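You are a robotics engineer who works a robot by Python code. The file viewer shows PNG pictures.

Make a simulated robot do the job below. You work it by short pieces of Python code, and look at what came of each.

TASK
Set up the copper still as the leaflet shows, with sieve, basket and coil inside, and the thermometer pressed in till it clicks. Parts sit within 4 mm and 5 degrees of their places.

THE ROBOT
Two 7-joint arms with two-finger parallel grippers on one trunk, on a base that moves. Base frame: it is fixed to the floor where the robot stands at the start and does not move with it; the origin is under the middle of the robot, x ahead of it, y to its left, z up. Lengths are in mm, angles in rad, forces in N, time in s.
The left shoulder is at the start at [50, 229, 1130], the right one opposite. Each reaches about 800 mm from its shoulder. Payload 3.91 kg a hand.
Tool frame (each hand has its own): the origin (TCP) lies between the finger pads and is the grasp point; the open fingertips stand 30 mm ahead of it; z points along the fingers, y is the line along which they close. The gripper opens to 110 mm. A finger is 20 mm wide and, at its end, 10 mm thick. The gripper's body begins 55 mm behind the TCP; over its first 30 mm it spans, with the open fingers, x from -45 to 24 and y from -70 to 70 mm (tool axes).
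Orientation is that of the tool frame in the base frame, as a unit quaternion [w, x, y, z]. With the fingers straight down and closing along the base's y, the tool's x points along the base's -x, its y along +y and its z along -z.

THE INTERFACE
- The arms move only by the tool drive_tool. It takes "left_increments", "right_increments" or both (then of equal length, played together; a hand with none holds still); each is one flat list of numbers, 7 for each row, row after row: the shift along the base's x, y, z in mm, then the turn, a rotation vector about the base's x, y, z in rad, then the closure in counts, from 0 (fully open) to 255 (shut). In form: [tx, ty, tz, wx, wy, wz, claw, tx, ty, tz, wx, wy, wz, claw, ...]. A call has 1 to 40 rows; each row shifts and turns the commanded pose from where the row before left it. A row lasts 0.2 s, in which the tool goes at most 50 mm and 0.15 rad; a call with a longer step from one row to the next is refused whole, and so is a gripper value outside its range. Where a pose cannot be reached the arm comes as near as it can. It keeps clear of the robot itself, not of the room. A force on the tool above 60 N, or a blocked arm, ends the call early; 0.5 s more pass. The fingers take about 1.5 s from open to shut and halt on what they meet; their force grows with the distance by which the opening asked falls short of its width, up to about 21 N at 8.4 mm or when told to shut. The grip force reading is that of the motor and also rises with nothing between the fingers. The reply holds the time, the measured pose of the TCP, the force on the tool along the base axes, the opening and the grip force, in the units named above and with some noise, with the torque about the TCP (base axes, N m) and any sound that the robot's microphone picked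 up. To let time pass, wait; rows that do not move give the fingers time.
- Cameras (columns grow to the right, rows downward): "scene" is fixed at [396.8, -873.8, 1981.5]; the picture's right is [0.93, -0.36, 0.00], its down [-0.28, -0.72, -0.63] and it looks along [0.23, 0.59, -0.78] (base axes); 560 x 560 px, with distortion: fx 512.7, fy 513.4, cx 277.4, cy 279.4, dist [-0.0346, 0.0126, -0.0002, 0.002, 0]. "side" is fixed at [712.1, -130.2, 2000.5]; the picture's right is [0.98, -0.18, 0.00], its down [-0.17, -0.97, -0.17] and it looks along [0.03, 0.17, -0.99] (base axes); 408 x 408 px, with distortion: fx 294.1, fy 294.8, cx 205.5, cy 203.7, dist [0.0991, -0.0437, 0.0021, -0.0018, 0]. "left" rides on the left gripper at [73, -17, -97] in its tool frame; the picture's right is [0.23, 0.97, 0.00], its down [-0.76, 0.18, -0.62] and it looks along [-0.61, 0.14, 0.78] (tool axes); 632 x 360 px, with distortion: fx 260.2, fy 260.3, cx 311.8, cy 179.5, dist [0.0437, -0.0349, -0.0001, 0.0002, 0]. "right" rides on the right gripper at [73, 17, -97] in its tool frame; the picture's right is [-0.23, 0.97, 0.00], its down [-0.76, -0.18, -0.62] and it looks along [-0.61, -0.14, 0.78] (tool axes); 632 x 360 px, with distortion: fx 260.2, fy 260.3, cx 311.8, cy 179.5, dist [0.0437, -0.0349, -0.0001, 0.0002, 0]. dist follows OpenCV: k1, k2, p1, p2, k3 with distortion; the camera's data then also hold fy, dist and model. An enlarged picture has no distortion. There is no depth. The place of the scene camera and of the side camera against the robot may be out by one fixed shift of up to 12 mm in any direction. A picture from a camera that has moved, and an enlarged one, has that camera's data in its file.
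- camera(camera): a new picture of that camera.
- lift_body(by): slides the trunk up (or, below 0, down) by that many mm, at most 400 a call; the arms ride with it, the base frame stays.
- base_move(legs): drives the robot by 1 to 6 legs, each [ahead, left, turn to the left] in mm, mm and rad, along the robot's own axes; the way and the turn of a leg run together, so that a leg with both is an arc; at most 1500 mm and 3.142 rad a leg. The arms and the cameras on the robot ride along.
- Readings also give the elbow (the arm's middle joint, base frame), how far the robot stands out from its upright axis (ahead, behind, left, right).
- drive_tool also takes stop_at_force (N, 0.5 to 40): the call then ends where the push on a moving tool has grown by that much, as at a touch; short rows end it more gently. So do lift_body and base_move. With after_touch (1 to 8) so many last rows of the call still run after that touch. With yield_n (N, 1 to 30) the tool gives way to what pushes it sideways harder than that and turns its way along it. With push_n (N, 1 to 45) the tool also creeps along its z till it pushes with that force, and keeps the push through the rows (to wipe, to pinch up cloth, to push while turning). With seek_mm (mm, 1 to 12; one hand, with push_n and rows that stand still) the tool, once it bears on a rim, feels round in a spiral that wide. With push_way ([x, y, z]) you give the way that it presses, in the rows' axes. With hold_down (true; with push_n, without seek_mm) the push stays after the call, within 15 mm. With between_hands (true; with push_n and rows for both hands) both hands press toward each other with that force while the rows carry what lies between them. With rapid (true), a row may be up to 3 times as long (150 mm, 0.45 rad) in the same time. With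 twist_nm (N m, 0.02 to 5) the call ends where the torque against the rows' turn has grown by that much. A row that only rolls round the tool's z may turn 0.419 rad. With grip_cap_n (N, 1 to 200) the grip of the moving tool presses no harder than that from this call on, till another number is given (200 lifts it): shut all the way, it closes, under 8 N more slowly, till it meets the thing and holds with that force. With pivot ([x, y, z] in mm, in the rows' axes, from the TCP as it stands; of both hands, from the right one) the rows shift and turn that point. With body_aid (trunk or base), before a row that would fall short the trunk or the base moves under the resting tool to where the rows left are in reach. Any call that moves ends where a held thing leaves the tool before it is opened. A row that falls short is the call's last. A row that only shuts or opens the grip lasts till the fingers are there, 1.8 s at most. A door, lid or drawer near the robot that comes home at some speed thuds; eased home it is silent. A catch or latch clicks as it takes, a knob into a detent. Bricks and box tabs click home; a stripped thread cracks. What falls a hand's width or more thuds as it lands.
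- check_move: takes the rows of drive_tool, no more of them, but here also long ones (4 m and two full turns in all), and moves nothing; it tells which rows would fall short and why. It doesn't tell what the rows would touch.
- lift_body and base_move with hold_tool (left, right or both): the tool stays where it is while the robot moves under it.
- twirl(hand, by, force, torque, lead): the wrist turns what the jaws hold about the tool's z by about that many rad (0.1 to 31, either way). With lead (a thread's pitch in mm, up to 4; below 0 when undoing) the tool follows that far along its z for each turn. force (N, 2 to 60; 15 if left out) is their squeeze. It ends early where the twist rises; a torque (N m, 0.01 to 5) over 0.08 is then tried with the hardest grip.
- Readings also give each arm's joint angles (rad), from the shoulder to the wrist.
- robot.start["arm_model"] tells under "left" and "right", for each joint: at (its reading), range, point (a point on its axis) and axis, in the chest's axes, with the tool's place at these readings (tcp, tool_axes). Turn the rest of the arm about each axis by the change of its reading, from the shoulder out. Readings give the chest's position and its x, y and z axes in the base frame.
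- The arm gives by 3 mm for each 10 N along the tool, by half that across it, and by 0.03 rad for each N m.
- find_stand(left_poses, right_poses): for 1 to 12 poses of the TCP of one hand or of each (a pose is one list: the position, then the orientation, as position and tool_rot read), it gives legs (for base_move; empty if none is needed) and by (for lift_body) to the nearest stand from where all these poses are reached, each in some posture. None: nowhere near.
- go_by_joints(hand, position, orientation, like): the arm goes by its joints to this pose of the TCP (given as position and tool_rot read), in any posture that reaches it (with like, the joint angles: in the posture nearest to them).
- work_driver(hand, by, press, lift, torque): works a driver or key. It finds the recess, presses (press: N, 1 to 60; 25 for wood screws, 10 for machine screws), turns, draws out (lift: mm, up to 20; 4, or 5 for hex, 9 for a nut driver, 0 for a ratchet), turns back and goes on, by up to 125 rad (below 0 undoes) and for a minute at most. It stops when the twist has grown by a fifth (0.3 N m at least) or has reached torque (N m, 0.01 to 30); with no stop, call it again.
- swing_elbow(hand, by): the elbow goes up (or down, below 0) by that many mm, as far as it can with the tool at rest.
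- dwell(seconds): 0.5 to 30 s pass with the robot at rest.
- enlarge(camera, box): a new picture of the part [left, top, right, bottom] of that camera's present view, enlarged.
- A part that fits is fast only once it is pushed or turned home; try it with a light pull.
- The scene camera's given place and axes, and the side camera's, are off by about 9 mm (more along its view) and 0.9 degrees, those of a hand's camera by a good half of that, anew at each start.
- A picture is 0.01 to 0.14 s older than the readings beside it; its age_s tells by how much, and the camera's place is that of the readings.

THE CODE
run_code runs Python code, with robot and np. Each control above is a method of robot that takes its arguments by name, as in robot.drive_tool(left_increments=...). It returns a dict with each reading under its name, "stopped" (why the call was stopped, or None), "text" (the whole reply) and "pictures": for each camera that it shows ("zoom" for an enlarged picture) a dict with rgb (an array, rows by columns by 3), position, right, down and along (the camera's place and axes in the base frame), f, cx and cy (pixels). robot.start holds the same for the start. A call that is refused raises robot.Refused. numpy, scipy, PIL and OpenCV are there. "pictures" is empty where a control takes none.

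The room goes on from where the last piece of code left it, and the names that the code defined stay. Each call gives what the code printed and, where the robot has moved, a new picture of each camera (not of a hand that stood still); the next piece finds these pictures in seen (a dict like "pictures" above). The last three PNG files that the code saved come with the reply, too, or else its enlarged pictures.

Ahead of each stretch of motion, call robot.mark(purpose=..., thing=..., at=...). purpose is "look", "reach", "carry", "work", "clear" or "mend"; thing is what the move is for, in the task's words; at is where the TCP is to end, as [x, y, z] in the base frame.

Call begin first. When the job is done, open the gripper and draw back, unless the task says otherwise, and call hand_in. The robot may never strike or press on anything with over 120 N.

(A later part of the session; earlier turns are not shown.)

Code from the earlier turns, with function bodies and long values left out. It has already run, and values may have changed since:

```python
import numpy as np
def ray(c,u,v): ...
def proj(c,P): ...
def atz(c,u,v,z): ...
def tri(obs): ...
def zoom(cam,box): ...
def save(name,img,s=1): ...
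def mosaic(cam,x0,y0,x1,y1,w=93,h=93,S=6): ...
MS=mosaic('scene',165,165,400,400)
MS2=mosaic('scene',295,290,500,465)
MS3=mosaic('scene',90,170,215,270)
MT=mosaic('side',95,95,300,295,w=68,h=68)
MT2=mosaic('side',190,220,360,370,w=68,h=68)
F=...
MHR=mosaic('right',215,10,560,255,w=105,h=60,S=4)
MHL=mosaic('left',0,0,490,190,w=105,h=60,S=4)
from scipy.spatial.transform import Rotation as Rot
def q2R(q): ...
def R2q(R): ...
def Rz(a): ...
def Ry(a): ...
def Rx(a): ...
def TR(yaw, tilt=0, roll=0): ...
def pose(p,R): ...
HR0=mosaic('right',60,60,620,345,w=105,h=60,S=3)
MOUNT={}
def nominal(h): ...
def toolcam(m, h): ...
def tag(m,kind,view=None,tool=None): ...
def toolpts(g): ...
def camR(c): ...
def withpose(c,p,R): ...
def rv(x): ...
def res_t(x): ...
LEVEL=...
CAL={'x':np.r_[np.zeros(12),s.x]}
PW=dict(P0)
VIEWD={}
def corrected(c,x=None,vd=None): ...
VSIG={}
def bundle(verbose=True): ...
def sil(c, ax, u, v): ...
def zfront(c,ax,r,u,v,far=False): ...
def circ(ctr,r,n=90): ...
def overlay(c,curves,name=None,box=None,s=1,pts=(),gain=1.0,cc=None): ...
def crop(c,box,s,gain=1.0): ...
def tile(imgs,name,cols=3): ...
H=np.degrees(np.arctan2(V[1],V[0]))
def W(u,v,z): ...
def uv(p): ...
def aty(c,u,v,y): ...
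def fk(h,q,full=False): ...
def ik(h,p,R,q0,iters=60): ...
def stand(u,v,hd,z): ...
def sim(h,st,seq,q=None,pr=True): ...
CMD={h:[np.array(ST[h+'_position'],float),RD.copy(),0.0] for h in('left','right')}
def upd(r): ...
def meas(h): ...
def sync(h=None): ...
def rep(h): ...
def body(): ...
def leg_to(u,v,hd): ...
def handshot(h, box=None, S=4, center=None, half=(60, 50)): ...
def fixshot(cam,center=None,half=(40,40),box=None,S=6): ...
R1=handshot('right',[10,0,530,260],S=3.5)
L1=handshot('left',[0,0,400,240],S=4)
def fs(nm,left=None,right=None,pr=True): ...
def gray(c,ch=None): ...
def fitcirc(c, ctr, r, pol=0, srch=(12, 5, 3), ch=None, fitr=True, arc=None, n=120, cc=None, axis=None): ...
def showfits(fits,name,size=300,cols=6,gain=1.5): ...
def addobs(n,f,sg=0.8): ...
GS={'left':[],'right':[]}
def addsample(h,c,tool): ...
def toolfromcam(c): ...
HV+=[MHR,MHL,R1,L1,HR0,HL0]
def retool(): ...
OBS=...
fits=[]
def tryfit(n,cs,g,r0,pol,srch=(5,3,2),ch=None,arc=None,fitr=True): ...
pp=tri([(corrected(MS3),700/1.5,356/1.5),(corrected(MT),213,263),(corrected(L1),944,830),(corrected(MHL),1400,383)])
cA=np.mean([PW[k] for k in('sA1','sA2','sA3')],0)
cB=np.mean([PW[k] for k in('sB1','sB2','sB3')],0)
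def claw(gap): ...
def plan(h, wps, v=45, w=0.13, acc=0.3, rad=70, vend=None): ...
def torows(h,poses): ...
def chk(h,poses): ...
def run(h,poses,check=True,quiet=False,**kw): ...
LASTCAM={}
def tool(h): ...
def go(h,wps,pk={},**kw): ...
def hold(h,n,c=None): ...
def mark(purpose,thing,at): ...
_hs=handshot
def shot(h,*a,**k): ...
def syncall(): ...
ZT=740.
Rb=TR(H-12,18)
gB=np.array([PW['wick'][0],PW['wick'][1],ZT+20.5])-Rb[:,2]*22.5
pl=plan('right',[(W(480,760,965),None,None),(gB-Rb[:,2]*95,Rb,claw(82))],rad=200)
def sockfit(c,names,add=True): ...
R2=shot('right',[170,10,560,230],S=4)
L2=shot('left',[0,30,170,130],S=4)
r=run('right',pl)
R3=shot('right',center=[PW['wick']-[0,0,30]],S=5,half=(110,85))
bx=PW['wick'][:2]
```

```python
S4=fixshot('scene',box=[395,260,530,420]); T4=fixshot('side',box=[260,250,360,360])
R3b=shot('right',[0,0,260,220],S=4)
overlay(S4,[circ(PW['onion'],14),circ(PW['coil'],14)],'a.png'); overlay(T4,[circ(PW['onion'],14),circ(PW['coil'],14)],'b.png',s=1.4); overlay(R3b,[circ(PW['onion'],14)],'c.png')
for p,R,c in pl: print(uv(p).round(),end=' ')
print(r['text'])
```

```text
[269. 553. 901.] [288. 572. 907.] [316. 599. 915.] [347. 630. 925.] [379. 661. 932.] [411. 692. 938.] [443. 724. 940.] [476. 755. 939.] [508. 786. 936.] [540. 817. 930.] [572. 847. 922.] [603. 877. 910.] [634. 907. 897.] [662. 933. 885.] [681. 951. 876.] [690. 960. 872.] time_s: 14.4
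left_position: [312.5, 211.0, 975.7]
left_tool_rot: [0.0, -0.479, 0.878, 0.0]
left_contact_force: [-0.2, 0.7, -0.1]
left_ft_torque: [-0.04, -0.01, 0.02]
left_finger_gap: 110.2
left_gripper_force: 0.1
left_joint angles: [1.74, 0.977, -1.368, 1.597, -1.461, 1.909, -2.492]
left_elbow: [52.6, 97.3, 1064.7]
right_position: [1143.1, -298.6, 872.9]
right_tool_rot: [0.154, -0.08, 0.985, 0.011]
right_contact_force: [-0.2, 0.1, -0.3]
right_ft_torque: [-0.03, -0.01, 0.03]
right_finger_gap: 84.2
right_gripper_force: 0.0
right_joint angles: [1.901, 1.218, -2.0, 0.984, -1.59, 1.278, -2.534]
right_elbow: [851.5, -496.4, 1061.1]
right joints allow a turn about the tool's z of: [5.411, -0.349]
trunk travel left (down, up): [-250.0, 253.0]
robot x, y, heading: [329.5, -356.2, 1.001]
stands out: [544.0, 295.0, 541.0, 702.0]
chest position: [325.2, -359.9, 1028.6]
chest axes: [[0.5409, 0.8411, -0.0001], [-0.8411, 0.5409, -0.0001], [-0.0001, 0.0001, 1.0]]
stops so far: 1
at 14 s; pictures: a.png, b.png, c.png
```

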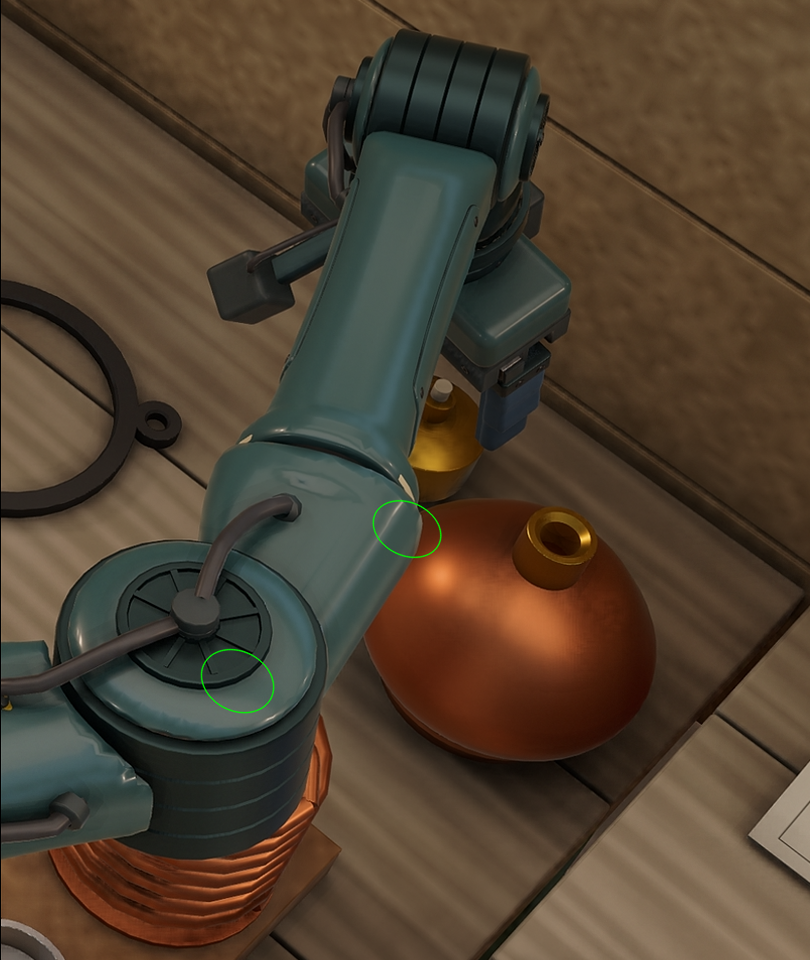

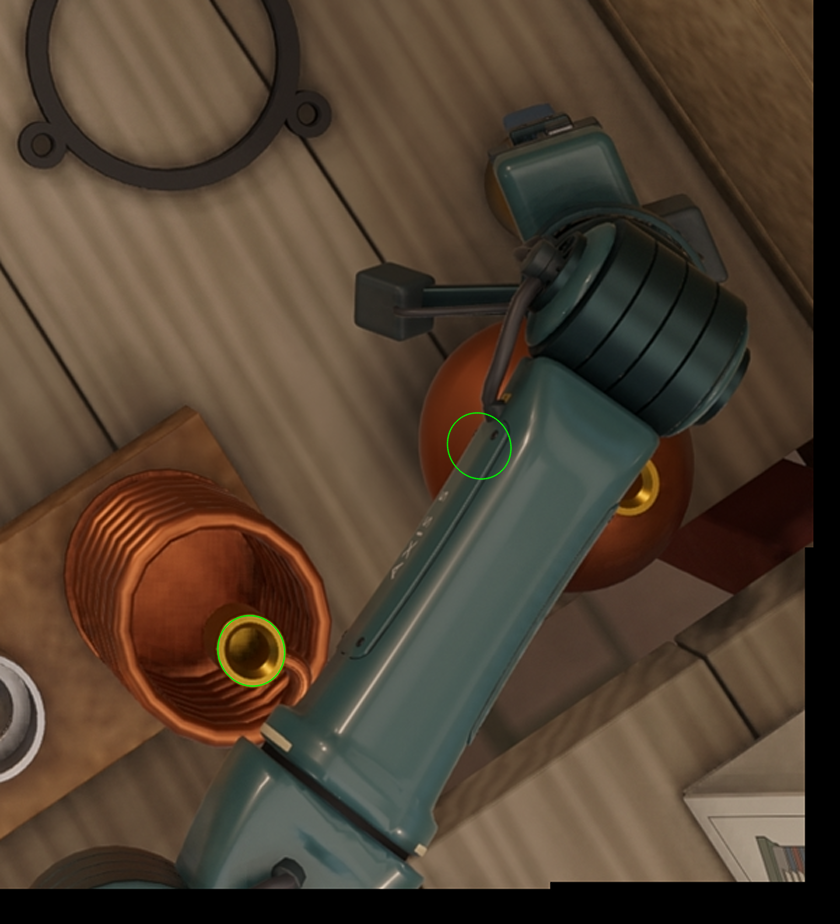

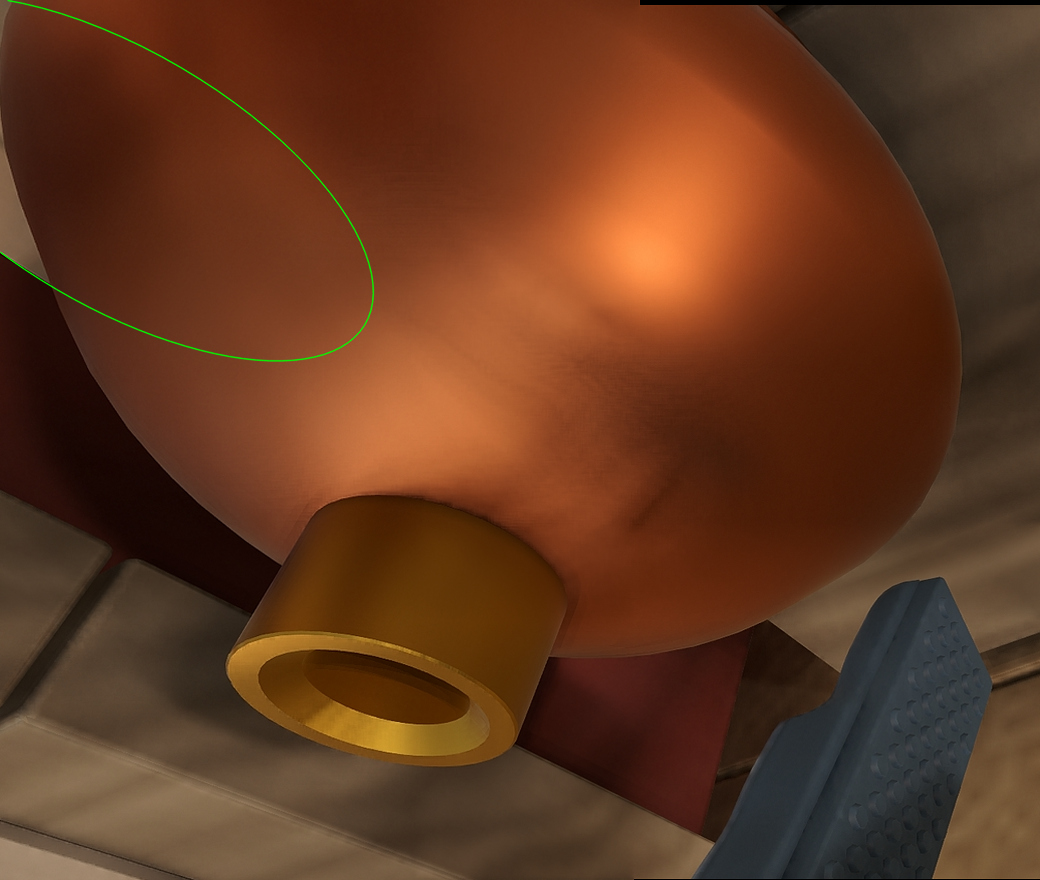

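```python
fits=[]
g=atz(corrected(S4),561,533,861)
o=tryfit('onion2',(S4,),g,14.3,-1,ch=(0,1,-1))
print(uv(atz(corrected(R3b),372,700,861)))
o2=tryfit('onion2',(R3b,),atz(corrected(R3b),372,700,861),14.3,-1,ch=(0,1,-1),srch=(14,6,3),arc=[(100,260)],fitr=False)
addobs('onion2',o[0],1.0); addobs('onion2',o2[0],2.0)
OBS.append(('wick',R3,566,570,1.5))
R2f=sockfit(R2,['sA2','sA1','sB2'],add=False)
for f in R2f: addobs(f['n'],f,0.8)
bundle()
for n in('onion2','wick','sA1','sB3','pc1','r1a','rA'): print(n,uv(PW[n]),CAL['sd'][n])
on=PW['onion2']; bx=PW['wick'][:2]
prof=[(14,0),(14,-21),(30,-30),(45,-45),(56,-62),(60,-76),(56,-92),(45,-108),(44,-121)]
tile([overlay(S4,[circ(on+[0,0,z],r) for r,z in prof],None,[330,460,730,800],2.4),overlay(R3,[circ([*bx,ZT+2],28),circ([*bx,ZT+29],28)],None,[300,120,800,640],1.6,pts=[PW['wick']])],'a.png',2)
overlay(R3b,[circ(on+[0,0,z],r) for r,z in prof],'b.png')
for h in GS: print(h,np.array(GS[h])*[1,1,1,1000,1000,1000])
```

```text
onion2 scene None [789.52 917.68 861.  ] 14.41 1.0
[792.8  918.76 861.  ]
onion2 right R14.4 [793.68 919.91 861.  ] 14.3 0.85
sA2 right d [1.6  0.58 0.  ] 7.27 1.0
sA1 right d [1.94 1.28 0.  ] 7.3 1.0
sB2 right d [0.27 0.55 0.  ] 7.32 0.81
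scene [-6.72 14.5   4.73] [ 0.21 -0.19  0.47] sd [3.16 2.51 2.63] [0.11 0.13 0.07]
side [-4.78  3.38  0.06] [-0.07 -0.03 -0.32] sd [4.1  3.49 1.47] [0.16 0.19 0.06]
left [ 6.52  4.86 -4.29] [ 0.26  0.15 -0.04] sd [0.42 0.17 0.99] [0.04 0.08 0.05]
right [ 1.44 -2.53 -0.56] [-0.14 -0.13 -0.59] sd [0.39 0.21 0.98] [0.05 0.08 0.05]
tool [  9.64  29.28  55.31  23.21 -64.09  25.01  45.61] rms 0.5254827353274936
big: []
onion2 [790.56 918.58 862.94] [0.88 0.83 1.13]
wick [698.21 997.88 797.36] [2.18 0.38 2.44]
sA1 [ 30.8  524.6  777.21] [0.3  0.29 1.1 ]
sB3 [404.63 524.98 777.26] [0.49 0.48 1.11]
pc1 [ -7.51 667.38 752.92] [0.6  0.57 1.24]
r1a [473.8  907.33 745.14] [1.09 0.98 1.61]
rA [ 97.68 563.19 760.36] [0.42 0.35 1.18]
left [[ 73.   -16.2  -95.     0.93  -0.16  -0.77]
 [ 72.85 -16.33 -95.7   -0.03   0.83   0.72]
 [ 73.56 -16.9  -97.     0.19   0.08   0.63]]
right [[ 72.57  17.35 -98.8    1.23   0.28   1.18]
 [ 72.59  18.32 -98.24   2.07   2.53  -1.05]
 [ 71.89  17.58 -96.74   2.1   -1.02  -0.63]]
at 14 s; pictures: a.png, b.png
```

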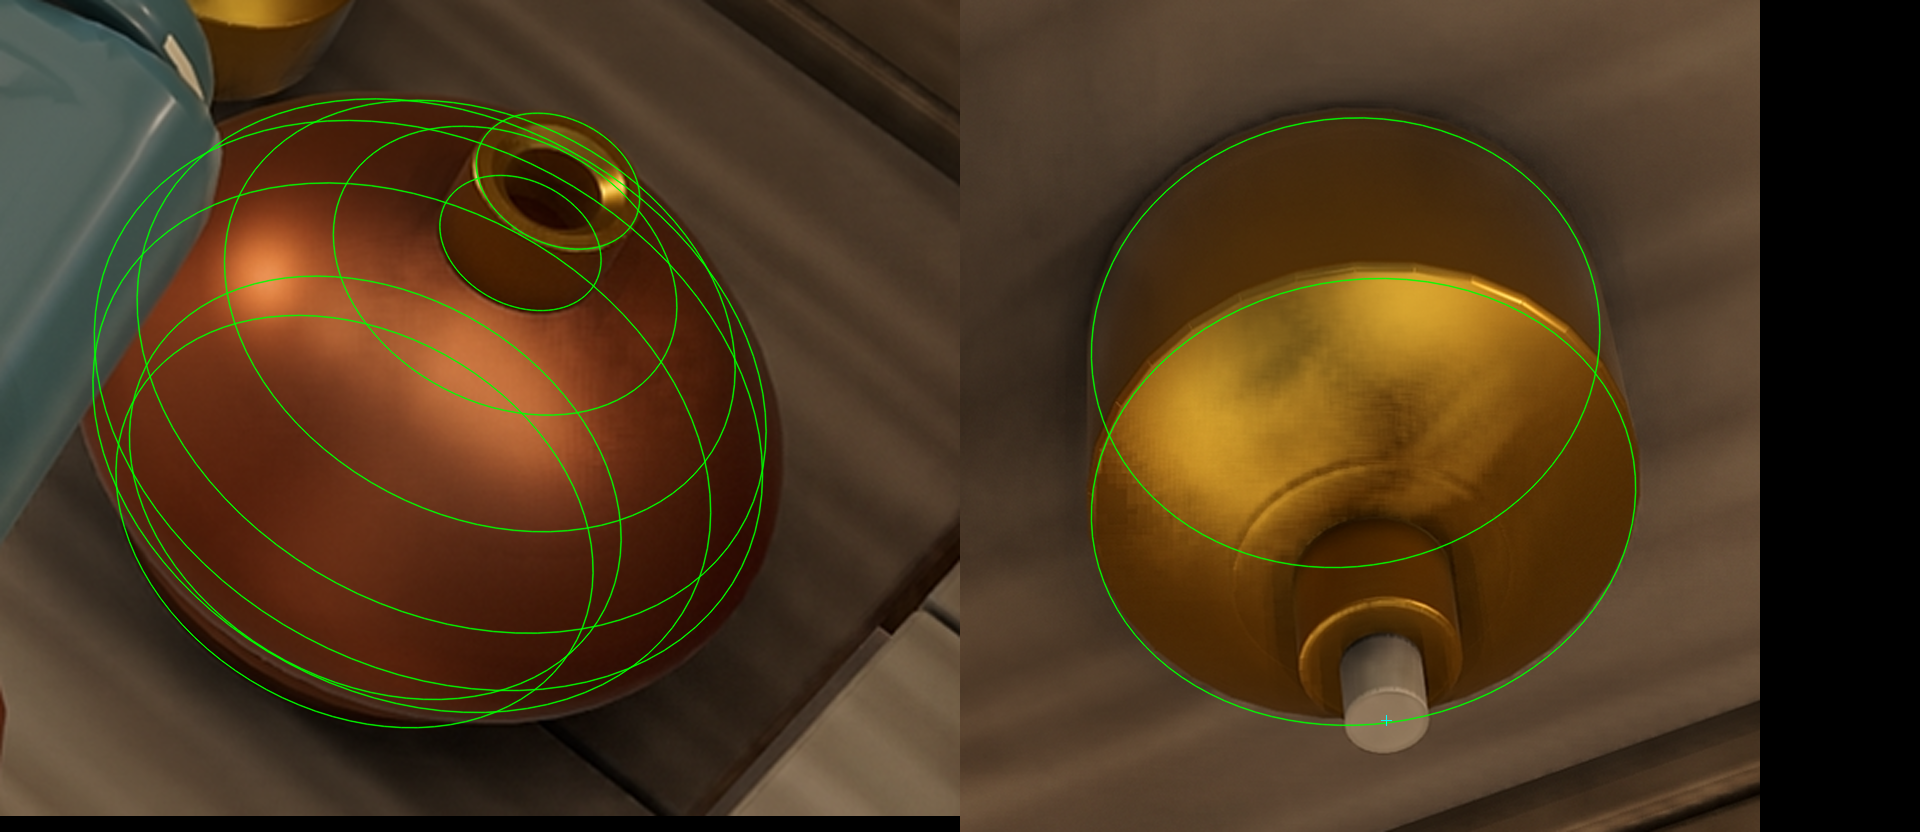

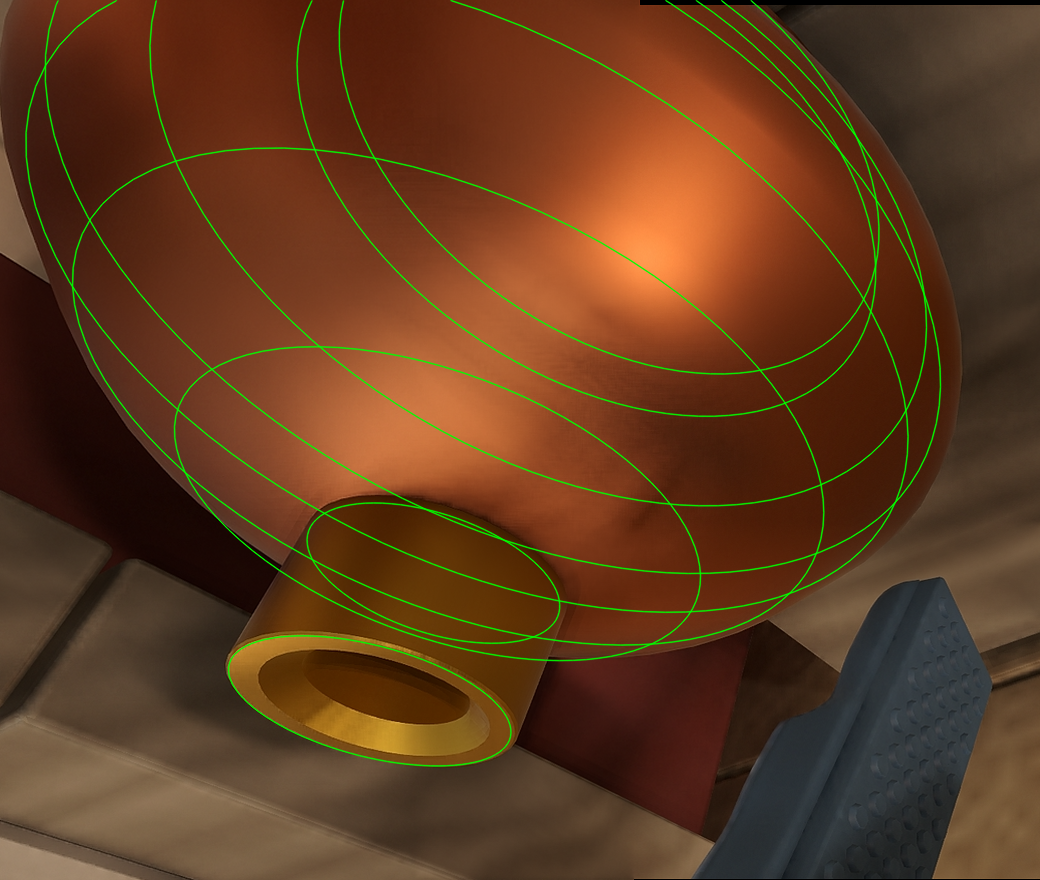

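```python
def tcam(c):
    h=c['kind']; i=12 if h=='left' else 18; x=CAL['x']; p,Rm=MOUNT[h]
    return withpose(c,p+x[i:i+3],rv(x[i+3:i+6])@Rm)
def atx(c,u,v,x):
    o,d=ray(c,u,v); return o+d*(x-o[0])/d[0]
for px in[(160,622),(1425,445),(15,845),(1640,675)]: print(atx(tcam(HR0),*px,23))
def boxpts(lo,hi,n=7):
    g=np.stack(np.meshgrid(*[np.linspace(a,b,n) for a,b in zip(lo,hi)],indexing='ij'),-1).reshape(-1,3); return g
def boxedges(lo,hi):
    import itertools
    c=np.array(list(itertools.product(*zip(lo,hi))),float); return [c[[i,j]] for i in range(8) for j in range(i) if (c[i]!=c[j]).sum()==1]
def gripboxes(h,gap):
    s=1 if h=='right' else -1; g=gap/2
    return [([-23,-57,-74],[23,57,-57]),([-24,-58,-115],[24,58,-74]),([-50,-18,-118],[-24,18,-78]),([68,s*19-17,-125],[102,s*19+17,-90]),
      ([-10,g,-57],[10,g+15,5]),([-10,g,5],[10,g+10,30]),([-10,-g-15,-57],[10,-g,5]),([-10,-g-10,5],[10,-g,30]),([-40,-40,-230],[40,40,-115])]
pt,Rt=tool('right')
cur=[pt+e@Rt.T for lo,hi in gripboxes('right',84) for e in boxedges(lo,hi)]
tile([overlay(S4,cur,None,[180,0,680,500],1.9),overlay(T4,cur,None,[230,40,600,400],2.6)],'a.png',2)
prof=np.array([(0,0),(14.5,0),(14.5,-22),(31,-31),(47,-46),(58,-62),(62,-78),(58,-93),(45,-108),(44,-121)])
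dp=np.concatenate([np.linspace(a,b,12) for a,b in zip(prof,prof[1:])])
def clear_rev(P,ax,dp):
    rz=np.c_[np.linalg.norm(P[:,:2]-ax[:2],axis=1),P[:,2]-ax[2]]; d=np.linalg.norm(rz[:,None]-dp[None],axis=2).min(1)
    ins=(rz[:,1]<0)&(rz[:,0]<np.interp(-rz[:,1],-dp[:,1],dp[:,0])); return np.where(ins,-d,d).min()
for yaw in(-12,-6,0,5):
    for t in(14,18):
        R=TR(H+yaw,t); g=np.array([*PW['wick'][:2],ZT+21.5])-R[:,2]*22.5
        print(yaw,t,[round(clear_rev(g+boxpts(lo,hi,11)@R.T,on,dp)) for lo,hi in gripboxes('right',76)],chk('right',[(g,R,claw(76))]))
```

```text
[ 23.   -54.23 -55.53]
[ 23.    54.44 -56.12]
[ 23.   -53.86 -74.43]
[ 23.    54.32 -74.39]
-12 14 [16, 26, 76, 77, 89, 90, 7, 14, 58] every row is in reach
-12 18 [12, 23, 73, 74, 88, 90, 5, 13, 57] every row is in reach
-6 14 [15, 24, 77, 69, 86, 87, 9, 16, 51] every row is in reach
-6 18 [11, 20, 73, 66, 85, 87, 7, 15, 50] every row is in reach
0 14 [15, 24, 78, 61, 82, 84, 12, 19, 44] right hand would fall short: row 1 (row 1: joint 7 at its end (1 is at the shoulder); short by 7.0 mm and 0.017 rad; another posture of the arm reaches the last pose; with body_aid the robot looks for a place from which the rows are in reach)
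0 18 [10, 19, 73, 58, 81, 84, 10, 18, 41] every row is in reach
5 14 [16, 25, 78, 54, 79, 82, 15, 22, 40] right hand would fall short: row 1 (row 1: joint 7 at its end (1 is at the shoulder); short by 19.0 mm and 0.052 rad; another posture of the arm reaches the last pose; with body_aid the robot looks for a place from which the rows are in reach)
5 18 [11, 19, 74, 51, 78, 81, 13, 21, 35] right hand would fall short: row 1 (row 1: joint 7 at its end (1 is at the shoulder); short by 7.0 mm and 0.017 rad; another posture of the arm reaches the last pose; with body_aid the robot looks for a place from which the rows are in reach)
at 14 s; pictures: scene, side, a.png
```

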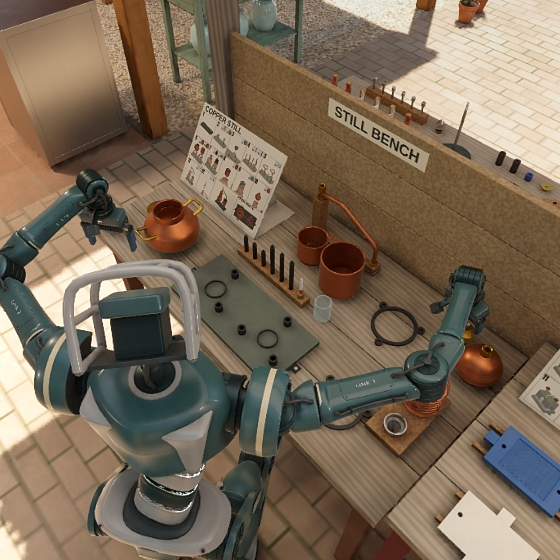

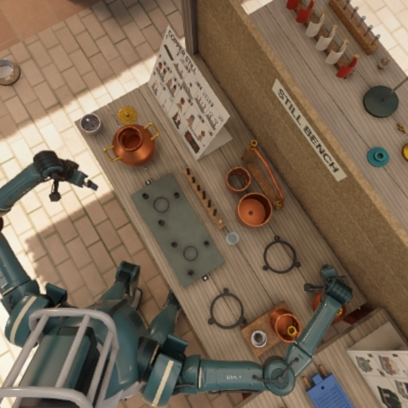

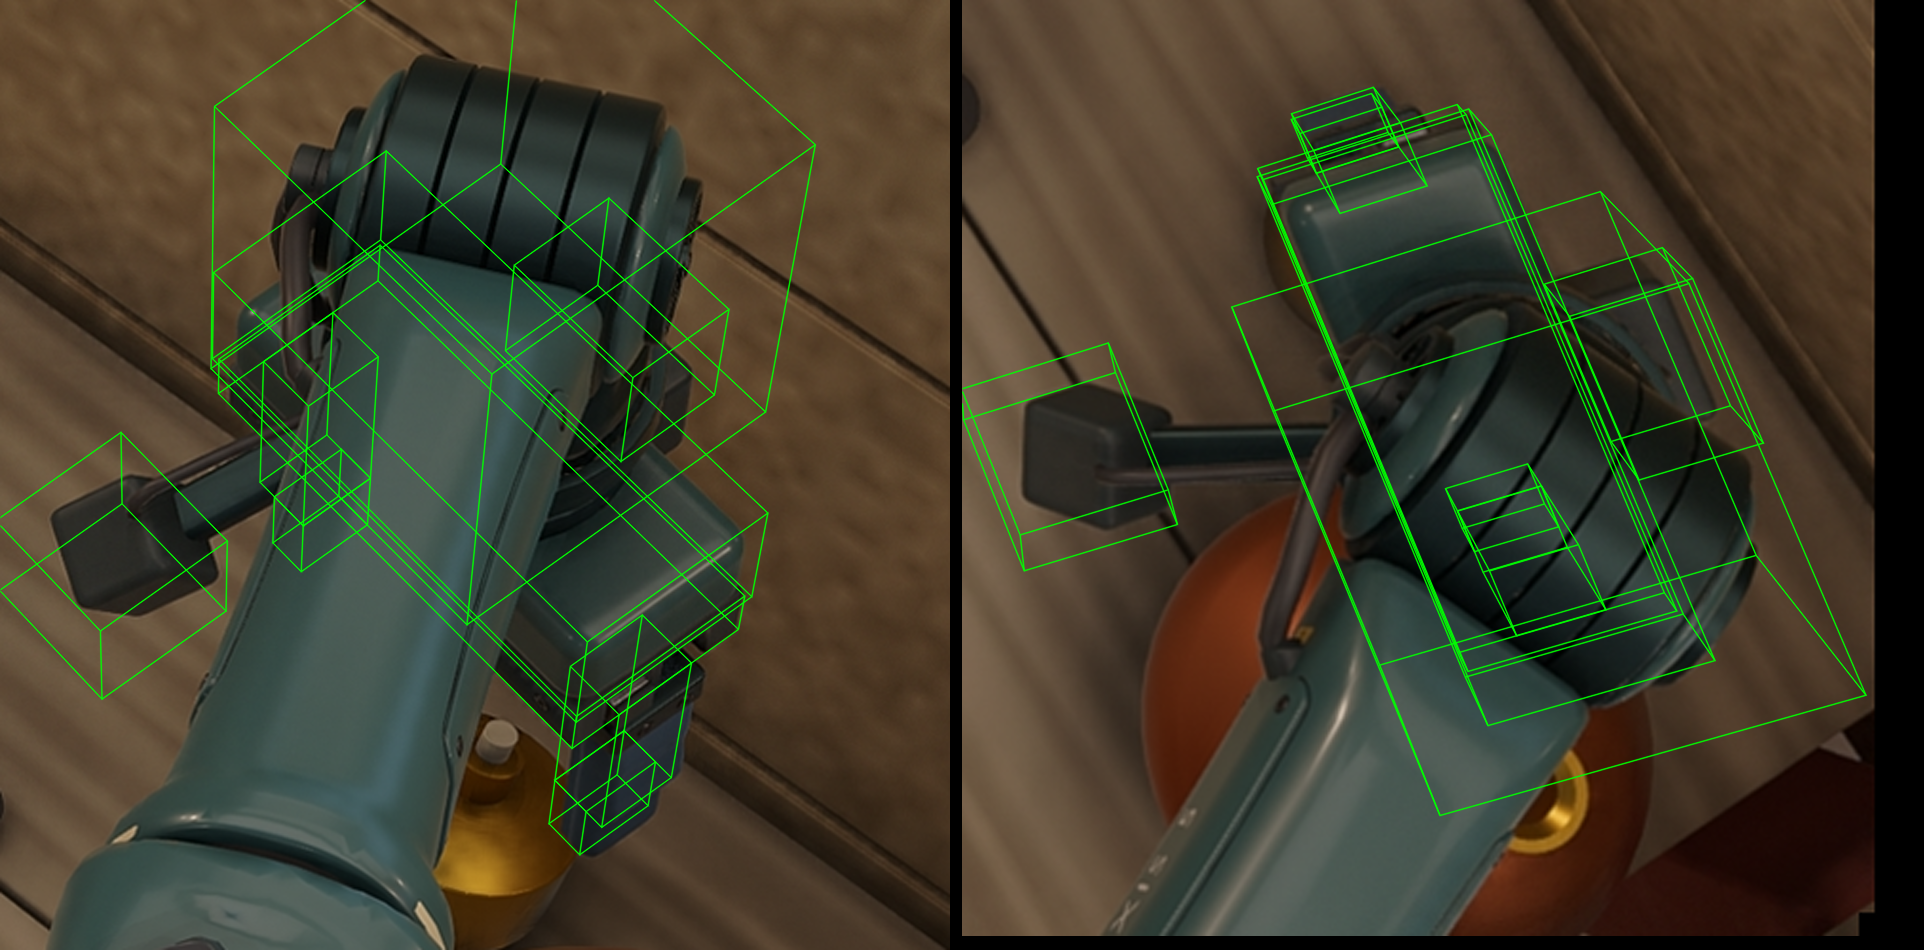

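```python
def run(h,poses,check=True,quiet=False,**kw):
    assert len(poses)<=40,len(poses)
    if check:
        t=chk(h,poses)
        if not t.startswith('every row is in reach'): print('NOT RUN:',t); raise RuntimeError('reach')
    r=upd(robot.drive_tool(**{h+'_increments':torows(h,poses)},**kw))
    CMD[h]=[poses[-1][0].copy(),poses[-1][1].copy(),poses[-1][2]]
    c=tag(robot.camera(camera=h)['pictures'][h],h); addsample(h,c,meas(h))
    if r['stopped'] or 'push_n' in kw or 'yield_n' in kw: CMD[h][0],CMD[h][1]=toolfromcam(c)
    if not quiet:
        rep(h); pt,Rt=toolfromcam(c); print('    cam-tool',uv(pt).round(2),'d_cmd',uv(pt-CMD[h][0]).round(2),np.degrees(uv(Rot.from_matrix(Rt@CMD[h][1].T).as_rotvec())).round(2))
    return r
Rb=TR(H-4,15); gB=np.array([*PW['wick'][:2],761])-Rb[:,2]*22.5
pl=plan('right',[(gB-Rb[:,2]*45,Rb,claw(70)),(gB,None,None)],v=22)
print([min(round(clear_rev(p+boxpts(lo,hi,9)@R.T,on,dp)) for lo,hi in gripboxes('right',112-c*110/255)) for p,R,c in pl])
mark('reach','burner',gB)
r=run('right',pl+[(gB,Rb,255)]); body()
R4=shot('right',[150,60,480,260],S=4)
overlay(R4,[circ([*PW['wick'][:2],767.5],28.3),circ([*PW['wick'][:2],739.5],28.3)],'a.png',pts=[PW['wick']])
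```

```text
[22, 17, 13, 13, 11, 11, 11]
right t 17.2 uvz [696.  989.6 783. ] d_cmd [-1.8 -2.4  0.3] rot [-0.22  0.15 -0.26] F [-0.6 -0.1  0.4] T [-0.02  0.01 -0.04] gap 56.1 grip 21.1 stop None
    right joints allow a turn about the tool's z of: [5.934, 0.0] | stops so far: 1
    cam-tool [696.39 989.55 782.85] d_cmd [-1.42 -2.52  0.12] [-0.2   0.26 -0.1 ]
base uv [450.9 179.3] hd 36.3 chest z 1028.6 elbows [ -72.   84. 1065.] [ 703.  645. 1015.] qL [1.74, 0.977, -1.368, 1.597, -1.461, 1.909, -2.492] qR [1.541, 1.005, -1.909, 0.503, -1.3, 1.129, -2.955]
at 17 s; pictures: scene, right, side, a.png
```

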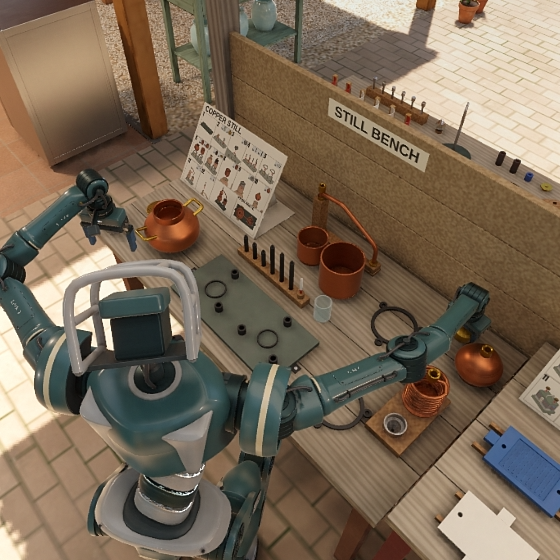

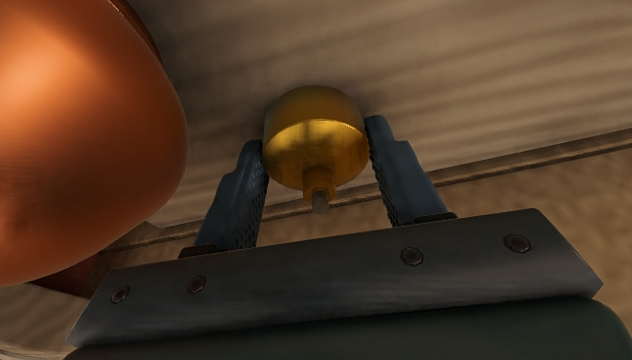

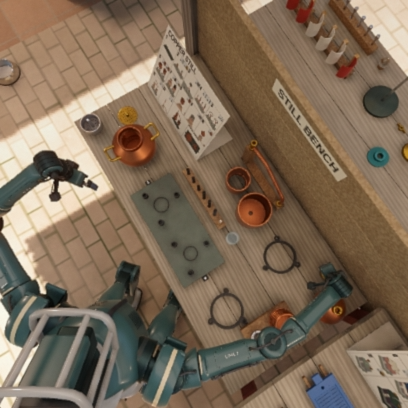

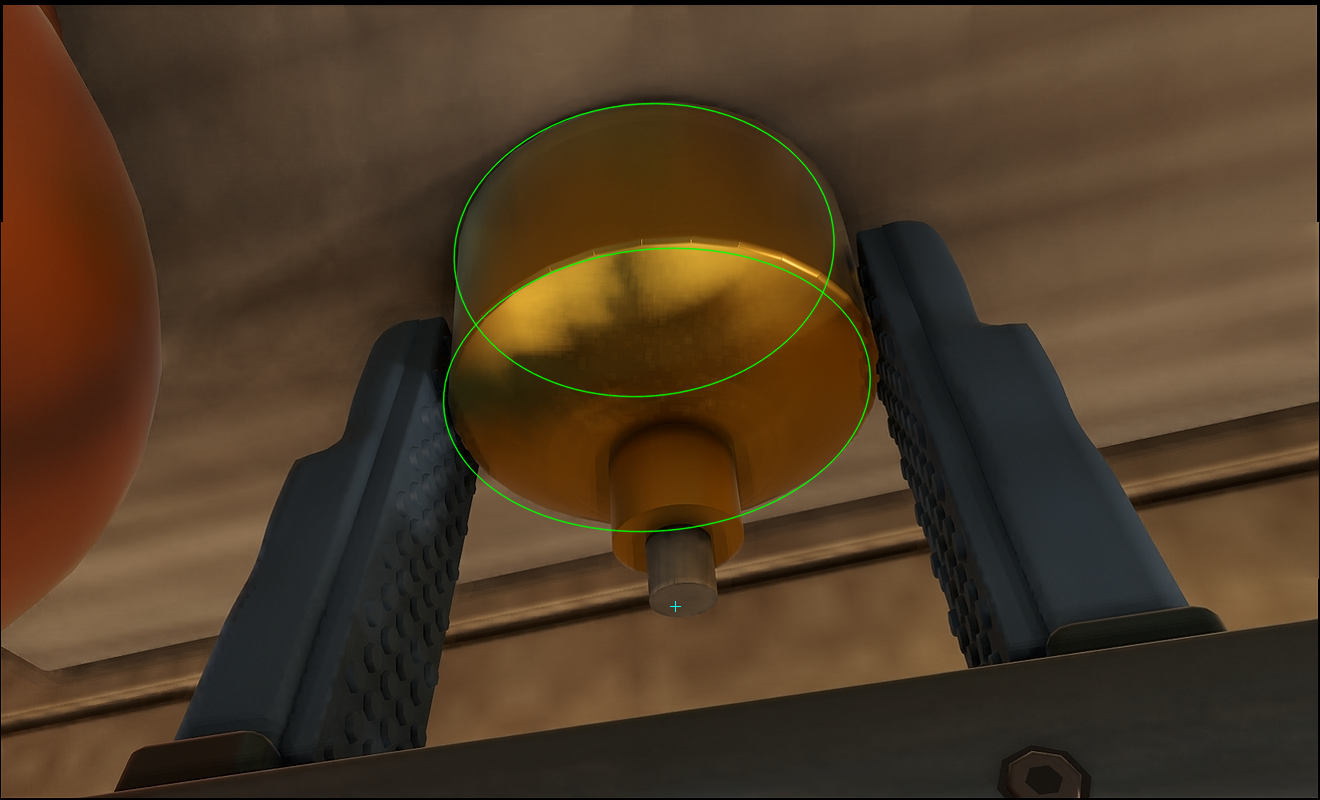

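```python
fits=[]
o=tryfit('b',(R4,),[*PW['wick'][:2],767.5],28.5,0,srch=(10,5,3),arc=[(-70,70),(110,160),(200,250)])
o=tryfit('bw',(R4,),atz(corrected(R4),683,600,797.4),3.5,0,srch=(5,3))
pt,Rt=tool('right')
HELD={}
def grasped(h,origin,Robj=None):
    pt,Rt=tool(h); HELD[h]=(Rt.T@(np.array(origin)-pt),Rt.T@(np.eye(3) if Robj is None else Robj)); print('in tool',HELD[h][0])
def objpose(h):
    pt,Rt=tool(h); return pt+Rt@HELD[h][0],Rt@HELD[h][1]
def toolfor(h,origin,yaw=0):
    # tool pose that puts the held thing upright at origin, turned by yaw degrees from how it was gripped
    Rt=Rz(np.radians(yaw))@HELD[h][1].T; return np.array(origin)-Rt@HELD[h][0],Rt
grasped('right',[*fits[1]['P'][:2],739.5])
cA=np.mean([PW[k] for k in('sA1','sA2','sA3')],0); cB=np.mean([PW[k] for k in('sB1','sB2','sB3')],0)
ZP=753.0
pA,RA=toolfor('right',[*cA[:2],ZP],64)
mark('carry','burner',pA)
p0,R0,_=CMD['right']
pl=plan('right',[(p0+W(-12,-12,75),R0,None,45),(W(500,770,925),None,None,150),(pA+W(40,10,115),RA,None,70),(pA+[0,0,32],None,None)])
print(len(pl),[min(round(clear_rev(p+boxpts(lo,hi,9)@R.T,on,dp)) for lo,hi in gripboxes('right',57)) for p,R,c in pl[:7]])
r=run('right',pl); body()
R5=shot('right',[100,0,520,220],S=4)
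ob,Ro=objpose('right'); print(uv(ob),Ro[:,2])
overlay(R5,[circ(ob,28.5),circ(ob+[0,0,28],28.5),circ(PW['rA'],29.7)]+[circ(PW[k],7.4) for k in('sA1','sA2','sA3')],'a.png')
```

```text
b right R17.2 [696.99 997.15 767.5 ] 27.91 0.79
bw right R17.2 [696.95 996.75 797.4 ] 3.98 0.71
in tool [ 4.08 -0.23 43.76]
22 [18, 24, 37, 57, 84, 117, 152]
right t 22.2 uvz [102.9 560.4 831.5] d_cmd [-0.9  0.9  3.1] rot [ 0.04 -0.34 -0.31] F [-0.5  1.9 -0.8] T [-0.02 -0.02 -0.02] gap 56.1 grip 21.1 stop None
    right joints allow a turn about the tool's z of: [5.236, -0.698] | stops so far: 1
    cam-tool [102.63 561.46 829.98] d_cmd [-1.17  2.01  1.63] [-0.03 -0.25 -0.43]
base uv [450.9 179.3] hd 36.3 chest z 1029.4 elbows [ -70.   83. 1065.] [ 430.  601. 1075.] qL [1.738, 0.977, -1.37, 1.599, -1.463, 1.908, -2.492] qR [1.73, 0.079, -1.841, 1.351, -1.553, 1.189, -2.264]
[ 96.62 565.14 786.6 ] [-0.  0.  1.]
at 22 s; pictures: scene, right, side, a.png
```

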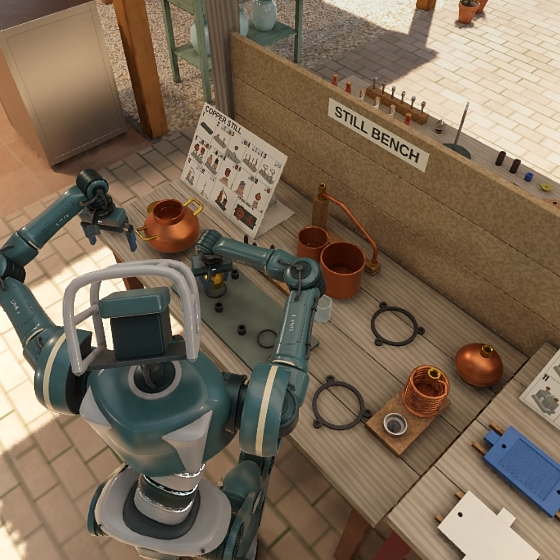

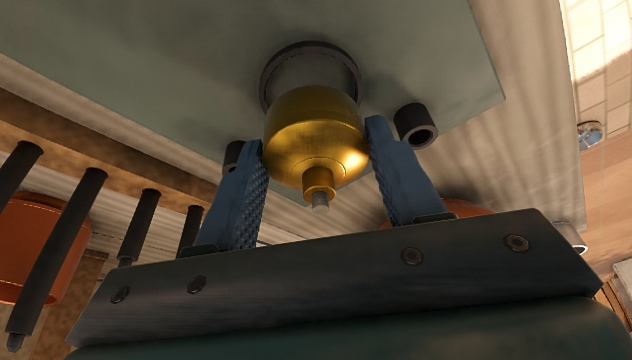

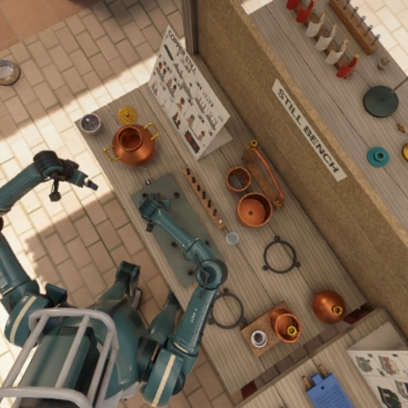

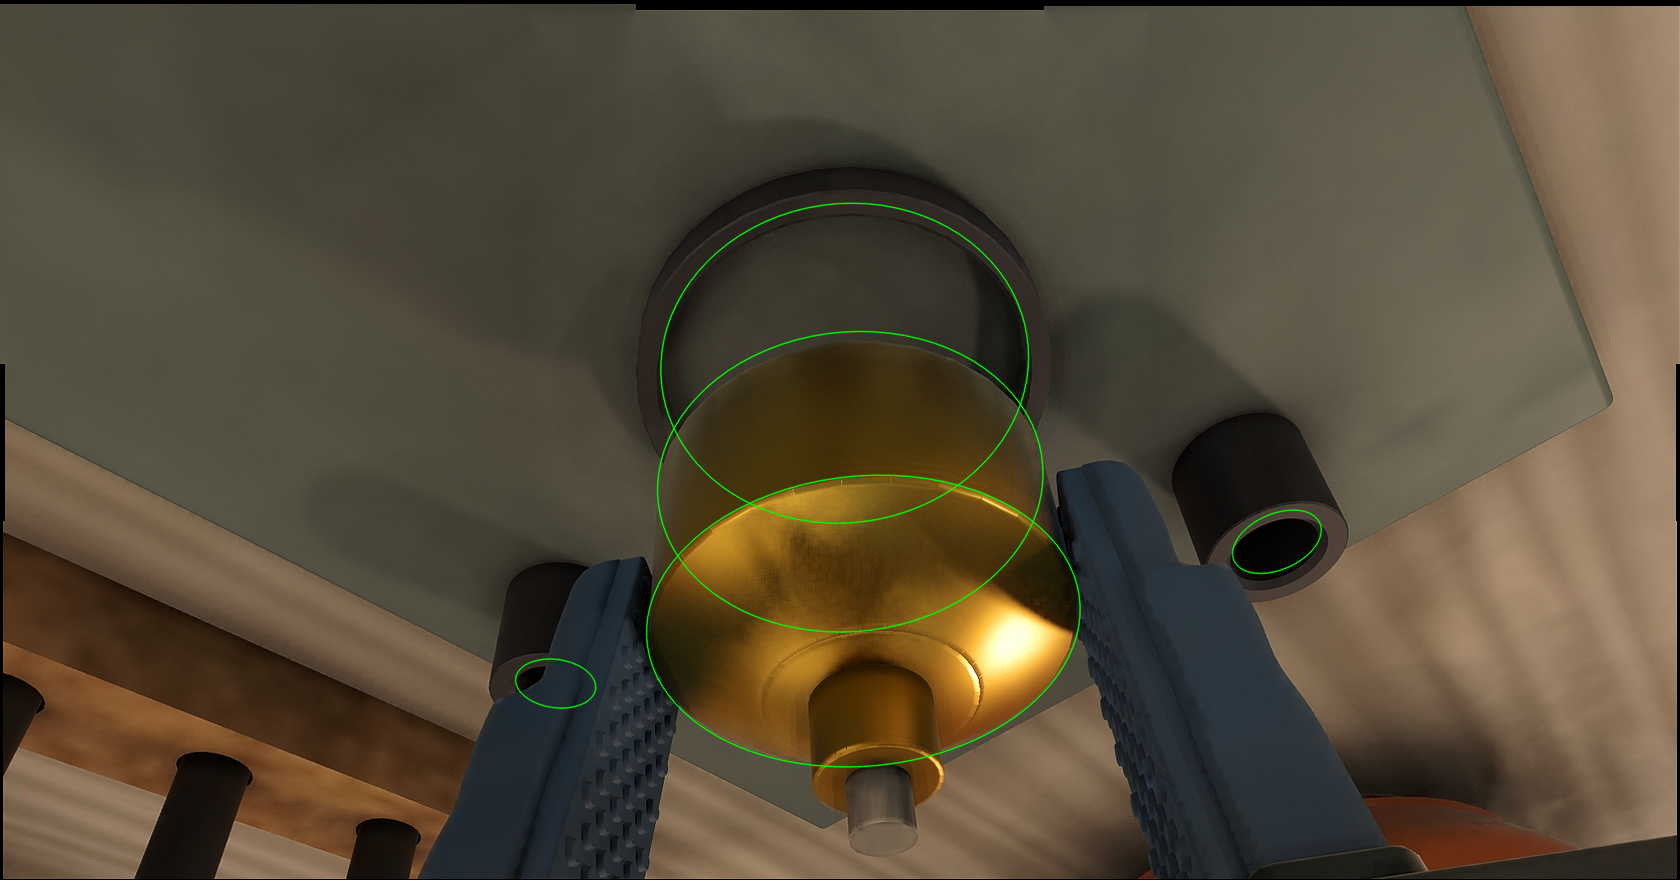

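```python
fits=[]
a=tryfit('rA',(R5,),PW['rA'],30,0,srch=(14,6,3),arc=[(-95,95)])
b=tryfit('rAo',(R5,),PW['rA']+[0,0,-7.3],33,1,srch=(14,6,3),arc=[(-70,70)])
s1=sockfit(R5,['sA1'],add=False); fits+=s1
t=tryfit('b',(R5,),ob+[0,0,28],28,0,srch=(8,5,3),arc=[(-70,70),(110,160),(200,250)])
showfits(fits,'a.png',450,4,gain=2)
addobs('sA1',s1[0],1.5); addobs('rA',a[0],2.5)
for k in VSIG: VSIG[k]=(0.7,0.0012)
retool()
for k in VSIG: VSIG[k]=(0.7,0.0012)
bundle()
for k,v in VIEWD.items(): print(k,uv(v[:3]),uv(v[3:])*1000)
print(np.array(GS['right'])*[1,1,1,1000,1000,1000])
print(uv(PW['rA']),uv(PW['sA1']),uv(PW['pc1']))
```

```text
rA right R22.2 [ 98.74 562.61 760.36] 30.59 0.24
rAo right R22.2 [ 95.62 565.11 753.06] 34.05 0.93
sA1 right d [-1.53  1.15  0.  ] 7.42 0.99
b right R22.2 [ 96.18 565.35 814.6 ] 27.92 0.65
scene [-6.79 14.6   5.26] [ 0.21 -0.17  0.43] sd [3.26 2.7  2.78] [0.12 0.13 0.07]
side [-4.36  4.64  0.47] [-0.14 -0.01 -0.36] sd [4.15 3.56 1.7 ] [0.16 0.19 0.07]
left [ 6.53  5.12 -3.96] [0.36 0.07 0.04] sd [0.44 0.19 0.99] [0.05 0.09 0.06]
right [ 1.33 -2.52 -0.25] [-0.14 -0.15 -0.53] sd [0.4  0.22 0.98] [0.06 0.09 0.06]
tool [  9.62  29.3   55.2   23.37 -63.96  24.89  45.4 ] rms 0.4720804767187327
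big: [('rA', 'right', 'R22.2', [-0.4, 3.6])]
L0 [-0.23  0.08 -0.08] [-0.06  0.6  -0.49]
R0 [-0.37  0.69  0.  ] [ 0.38 -0.03  0.44]
L8.8 [-0.06 -0.2  -0.13] [-0.31  0.12  0.24]
R8.8 [0.57 0.57 0.32] [ 0.22 -0.09 -0.26]
L10.7 [-0.3   0.07 -0.08] [-0.06  0.24  0.14]
R10.7 [-0.22 -0.55  0.79] [-0.17  0.39  0.27]
R14.4 [ 0.2  -0.23 -0.12] [-0.01 -0.01 -0.07]
R22.2 [-0.1  -0.62 -0.19] [ 0.16 -0.23  0.56]
[[ 72.57  17.35 -98.8    1.23   0.28   1.18]
 [ 72.59  18.32 -98.24   2.07   2.53  -1.05]
 [ 71.89  17.58 -96.74   2.1   -1.02  -0.63]
 [ 72.54  16.73 -97.79  -1.55   0.34  -3.15]
 [ 71.92  16.61 -95.76  -0.55  -0.35   2.09]]
[ 97.69 563.19 760.49] [ 30.59 524.77 777.68] [ -7.32 667.42 753.49]
at 22 s; pictures: a.png
```

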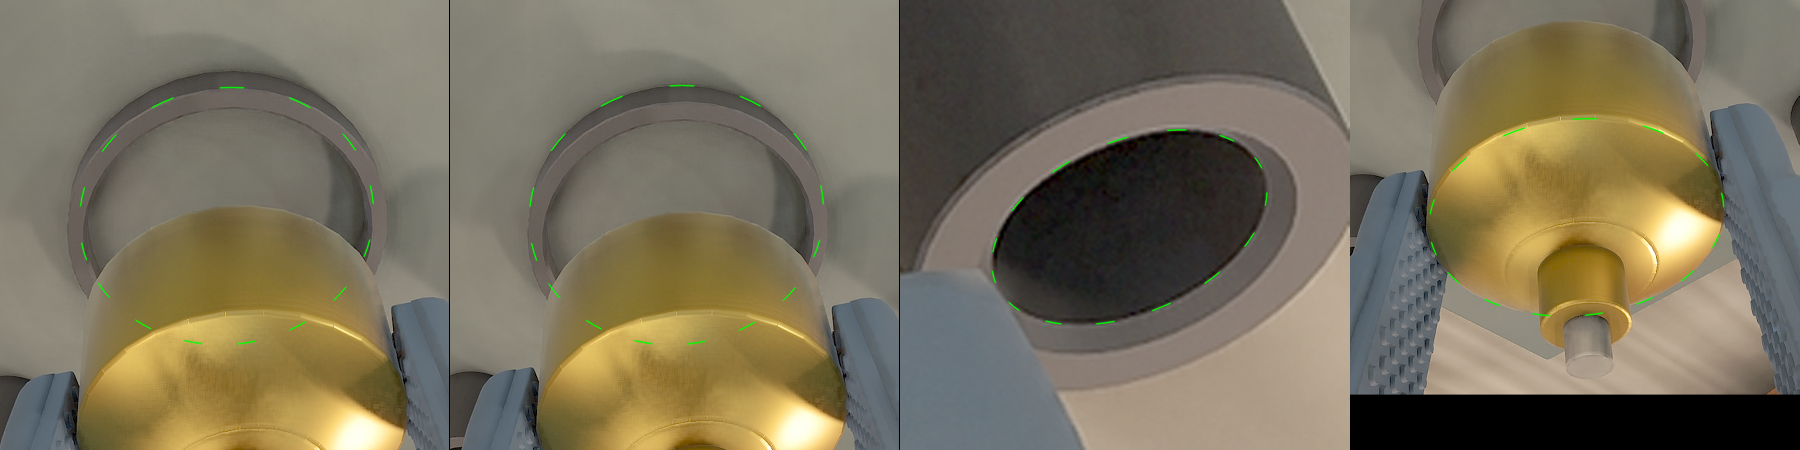

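```python
OBS[:]=[o for o in OBS if not(o[0]=='rA' and o[1] is R5)]
def down(h,dxy,dz,f=5,first=10,dR=None,step=5,**kw):
    p,R,c=CMD[h]; R1=R if dR is None else dR@R; dxy=np.array([dxy[0],dxy[1],0.]); n=int(np.ceil(dz/step)); out=[]
    w=Rot.from_matrix(R1@R.T).as_rotvec()
    for i in range(1,n+1):
        z=dz*i/n; t=min(1,z/first); out.append((p+dxy*t-[0,0,z],rv(w*t)@R,c))
    return run(h,out,stop_at_force=f,**kw)
r=down('right',W(-0.2,-0.8,0),36,f=5)
ob,Ro=objpose('right'); print(uv(ob))
R6=shot('right',[200,40,460,220],S=4); overlay(R6,[circ(ob+[0,0,28],28)],'a.png',gain=1.5)
```

```text
right t 24.5 uvz [102.1 557.5 798.4] d_cmd [-0.4 -0.7 -1.9] rot [0.05 0.   0.06] F [ 0.4 -0.1  0.9] T [0.04 0.01 0.  ] gap 56.1 grip 21.1 stop stopped in row 8 (right hand): the force on the tool changed by as much as was asked; the commanded pose now lies on the row's line, as far along as the tool got
    right joints allow a turn about the tool's z of: [5.236, -0.698] | stops so far: 1 | stopped in row 8 (right hand): the force on the tool changed by as much as was asked; the commanded pose now lies on the row's line, as far along as the tool got
    cam-tool [102.59 558.19 800.34] d_cmd [0. 0. 0.] [0. 0. 0.]
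[ 96.54 561.93 756.98]
at 24 s; pictures: scene, right, side, a.png
```

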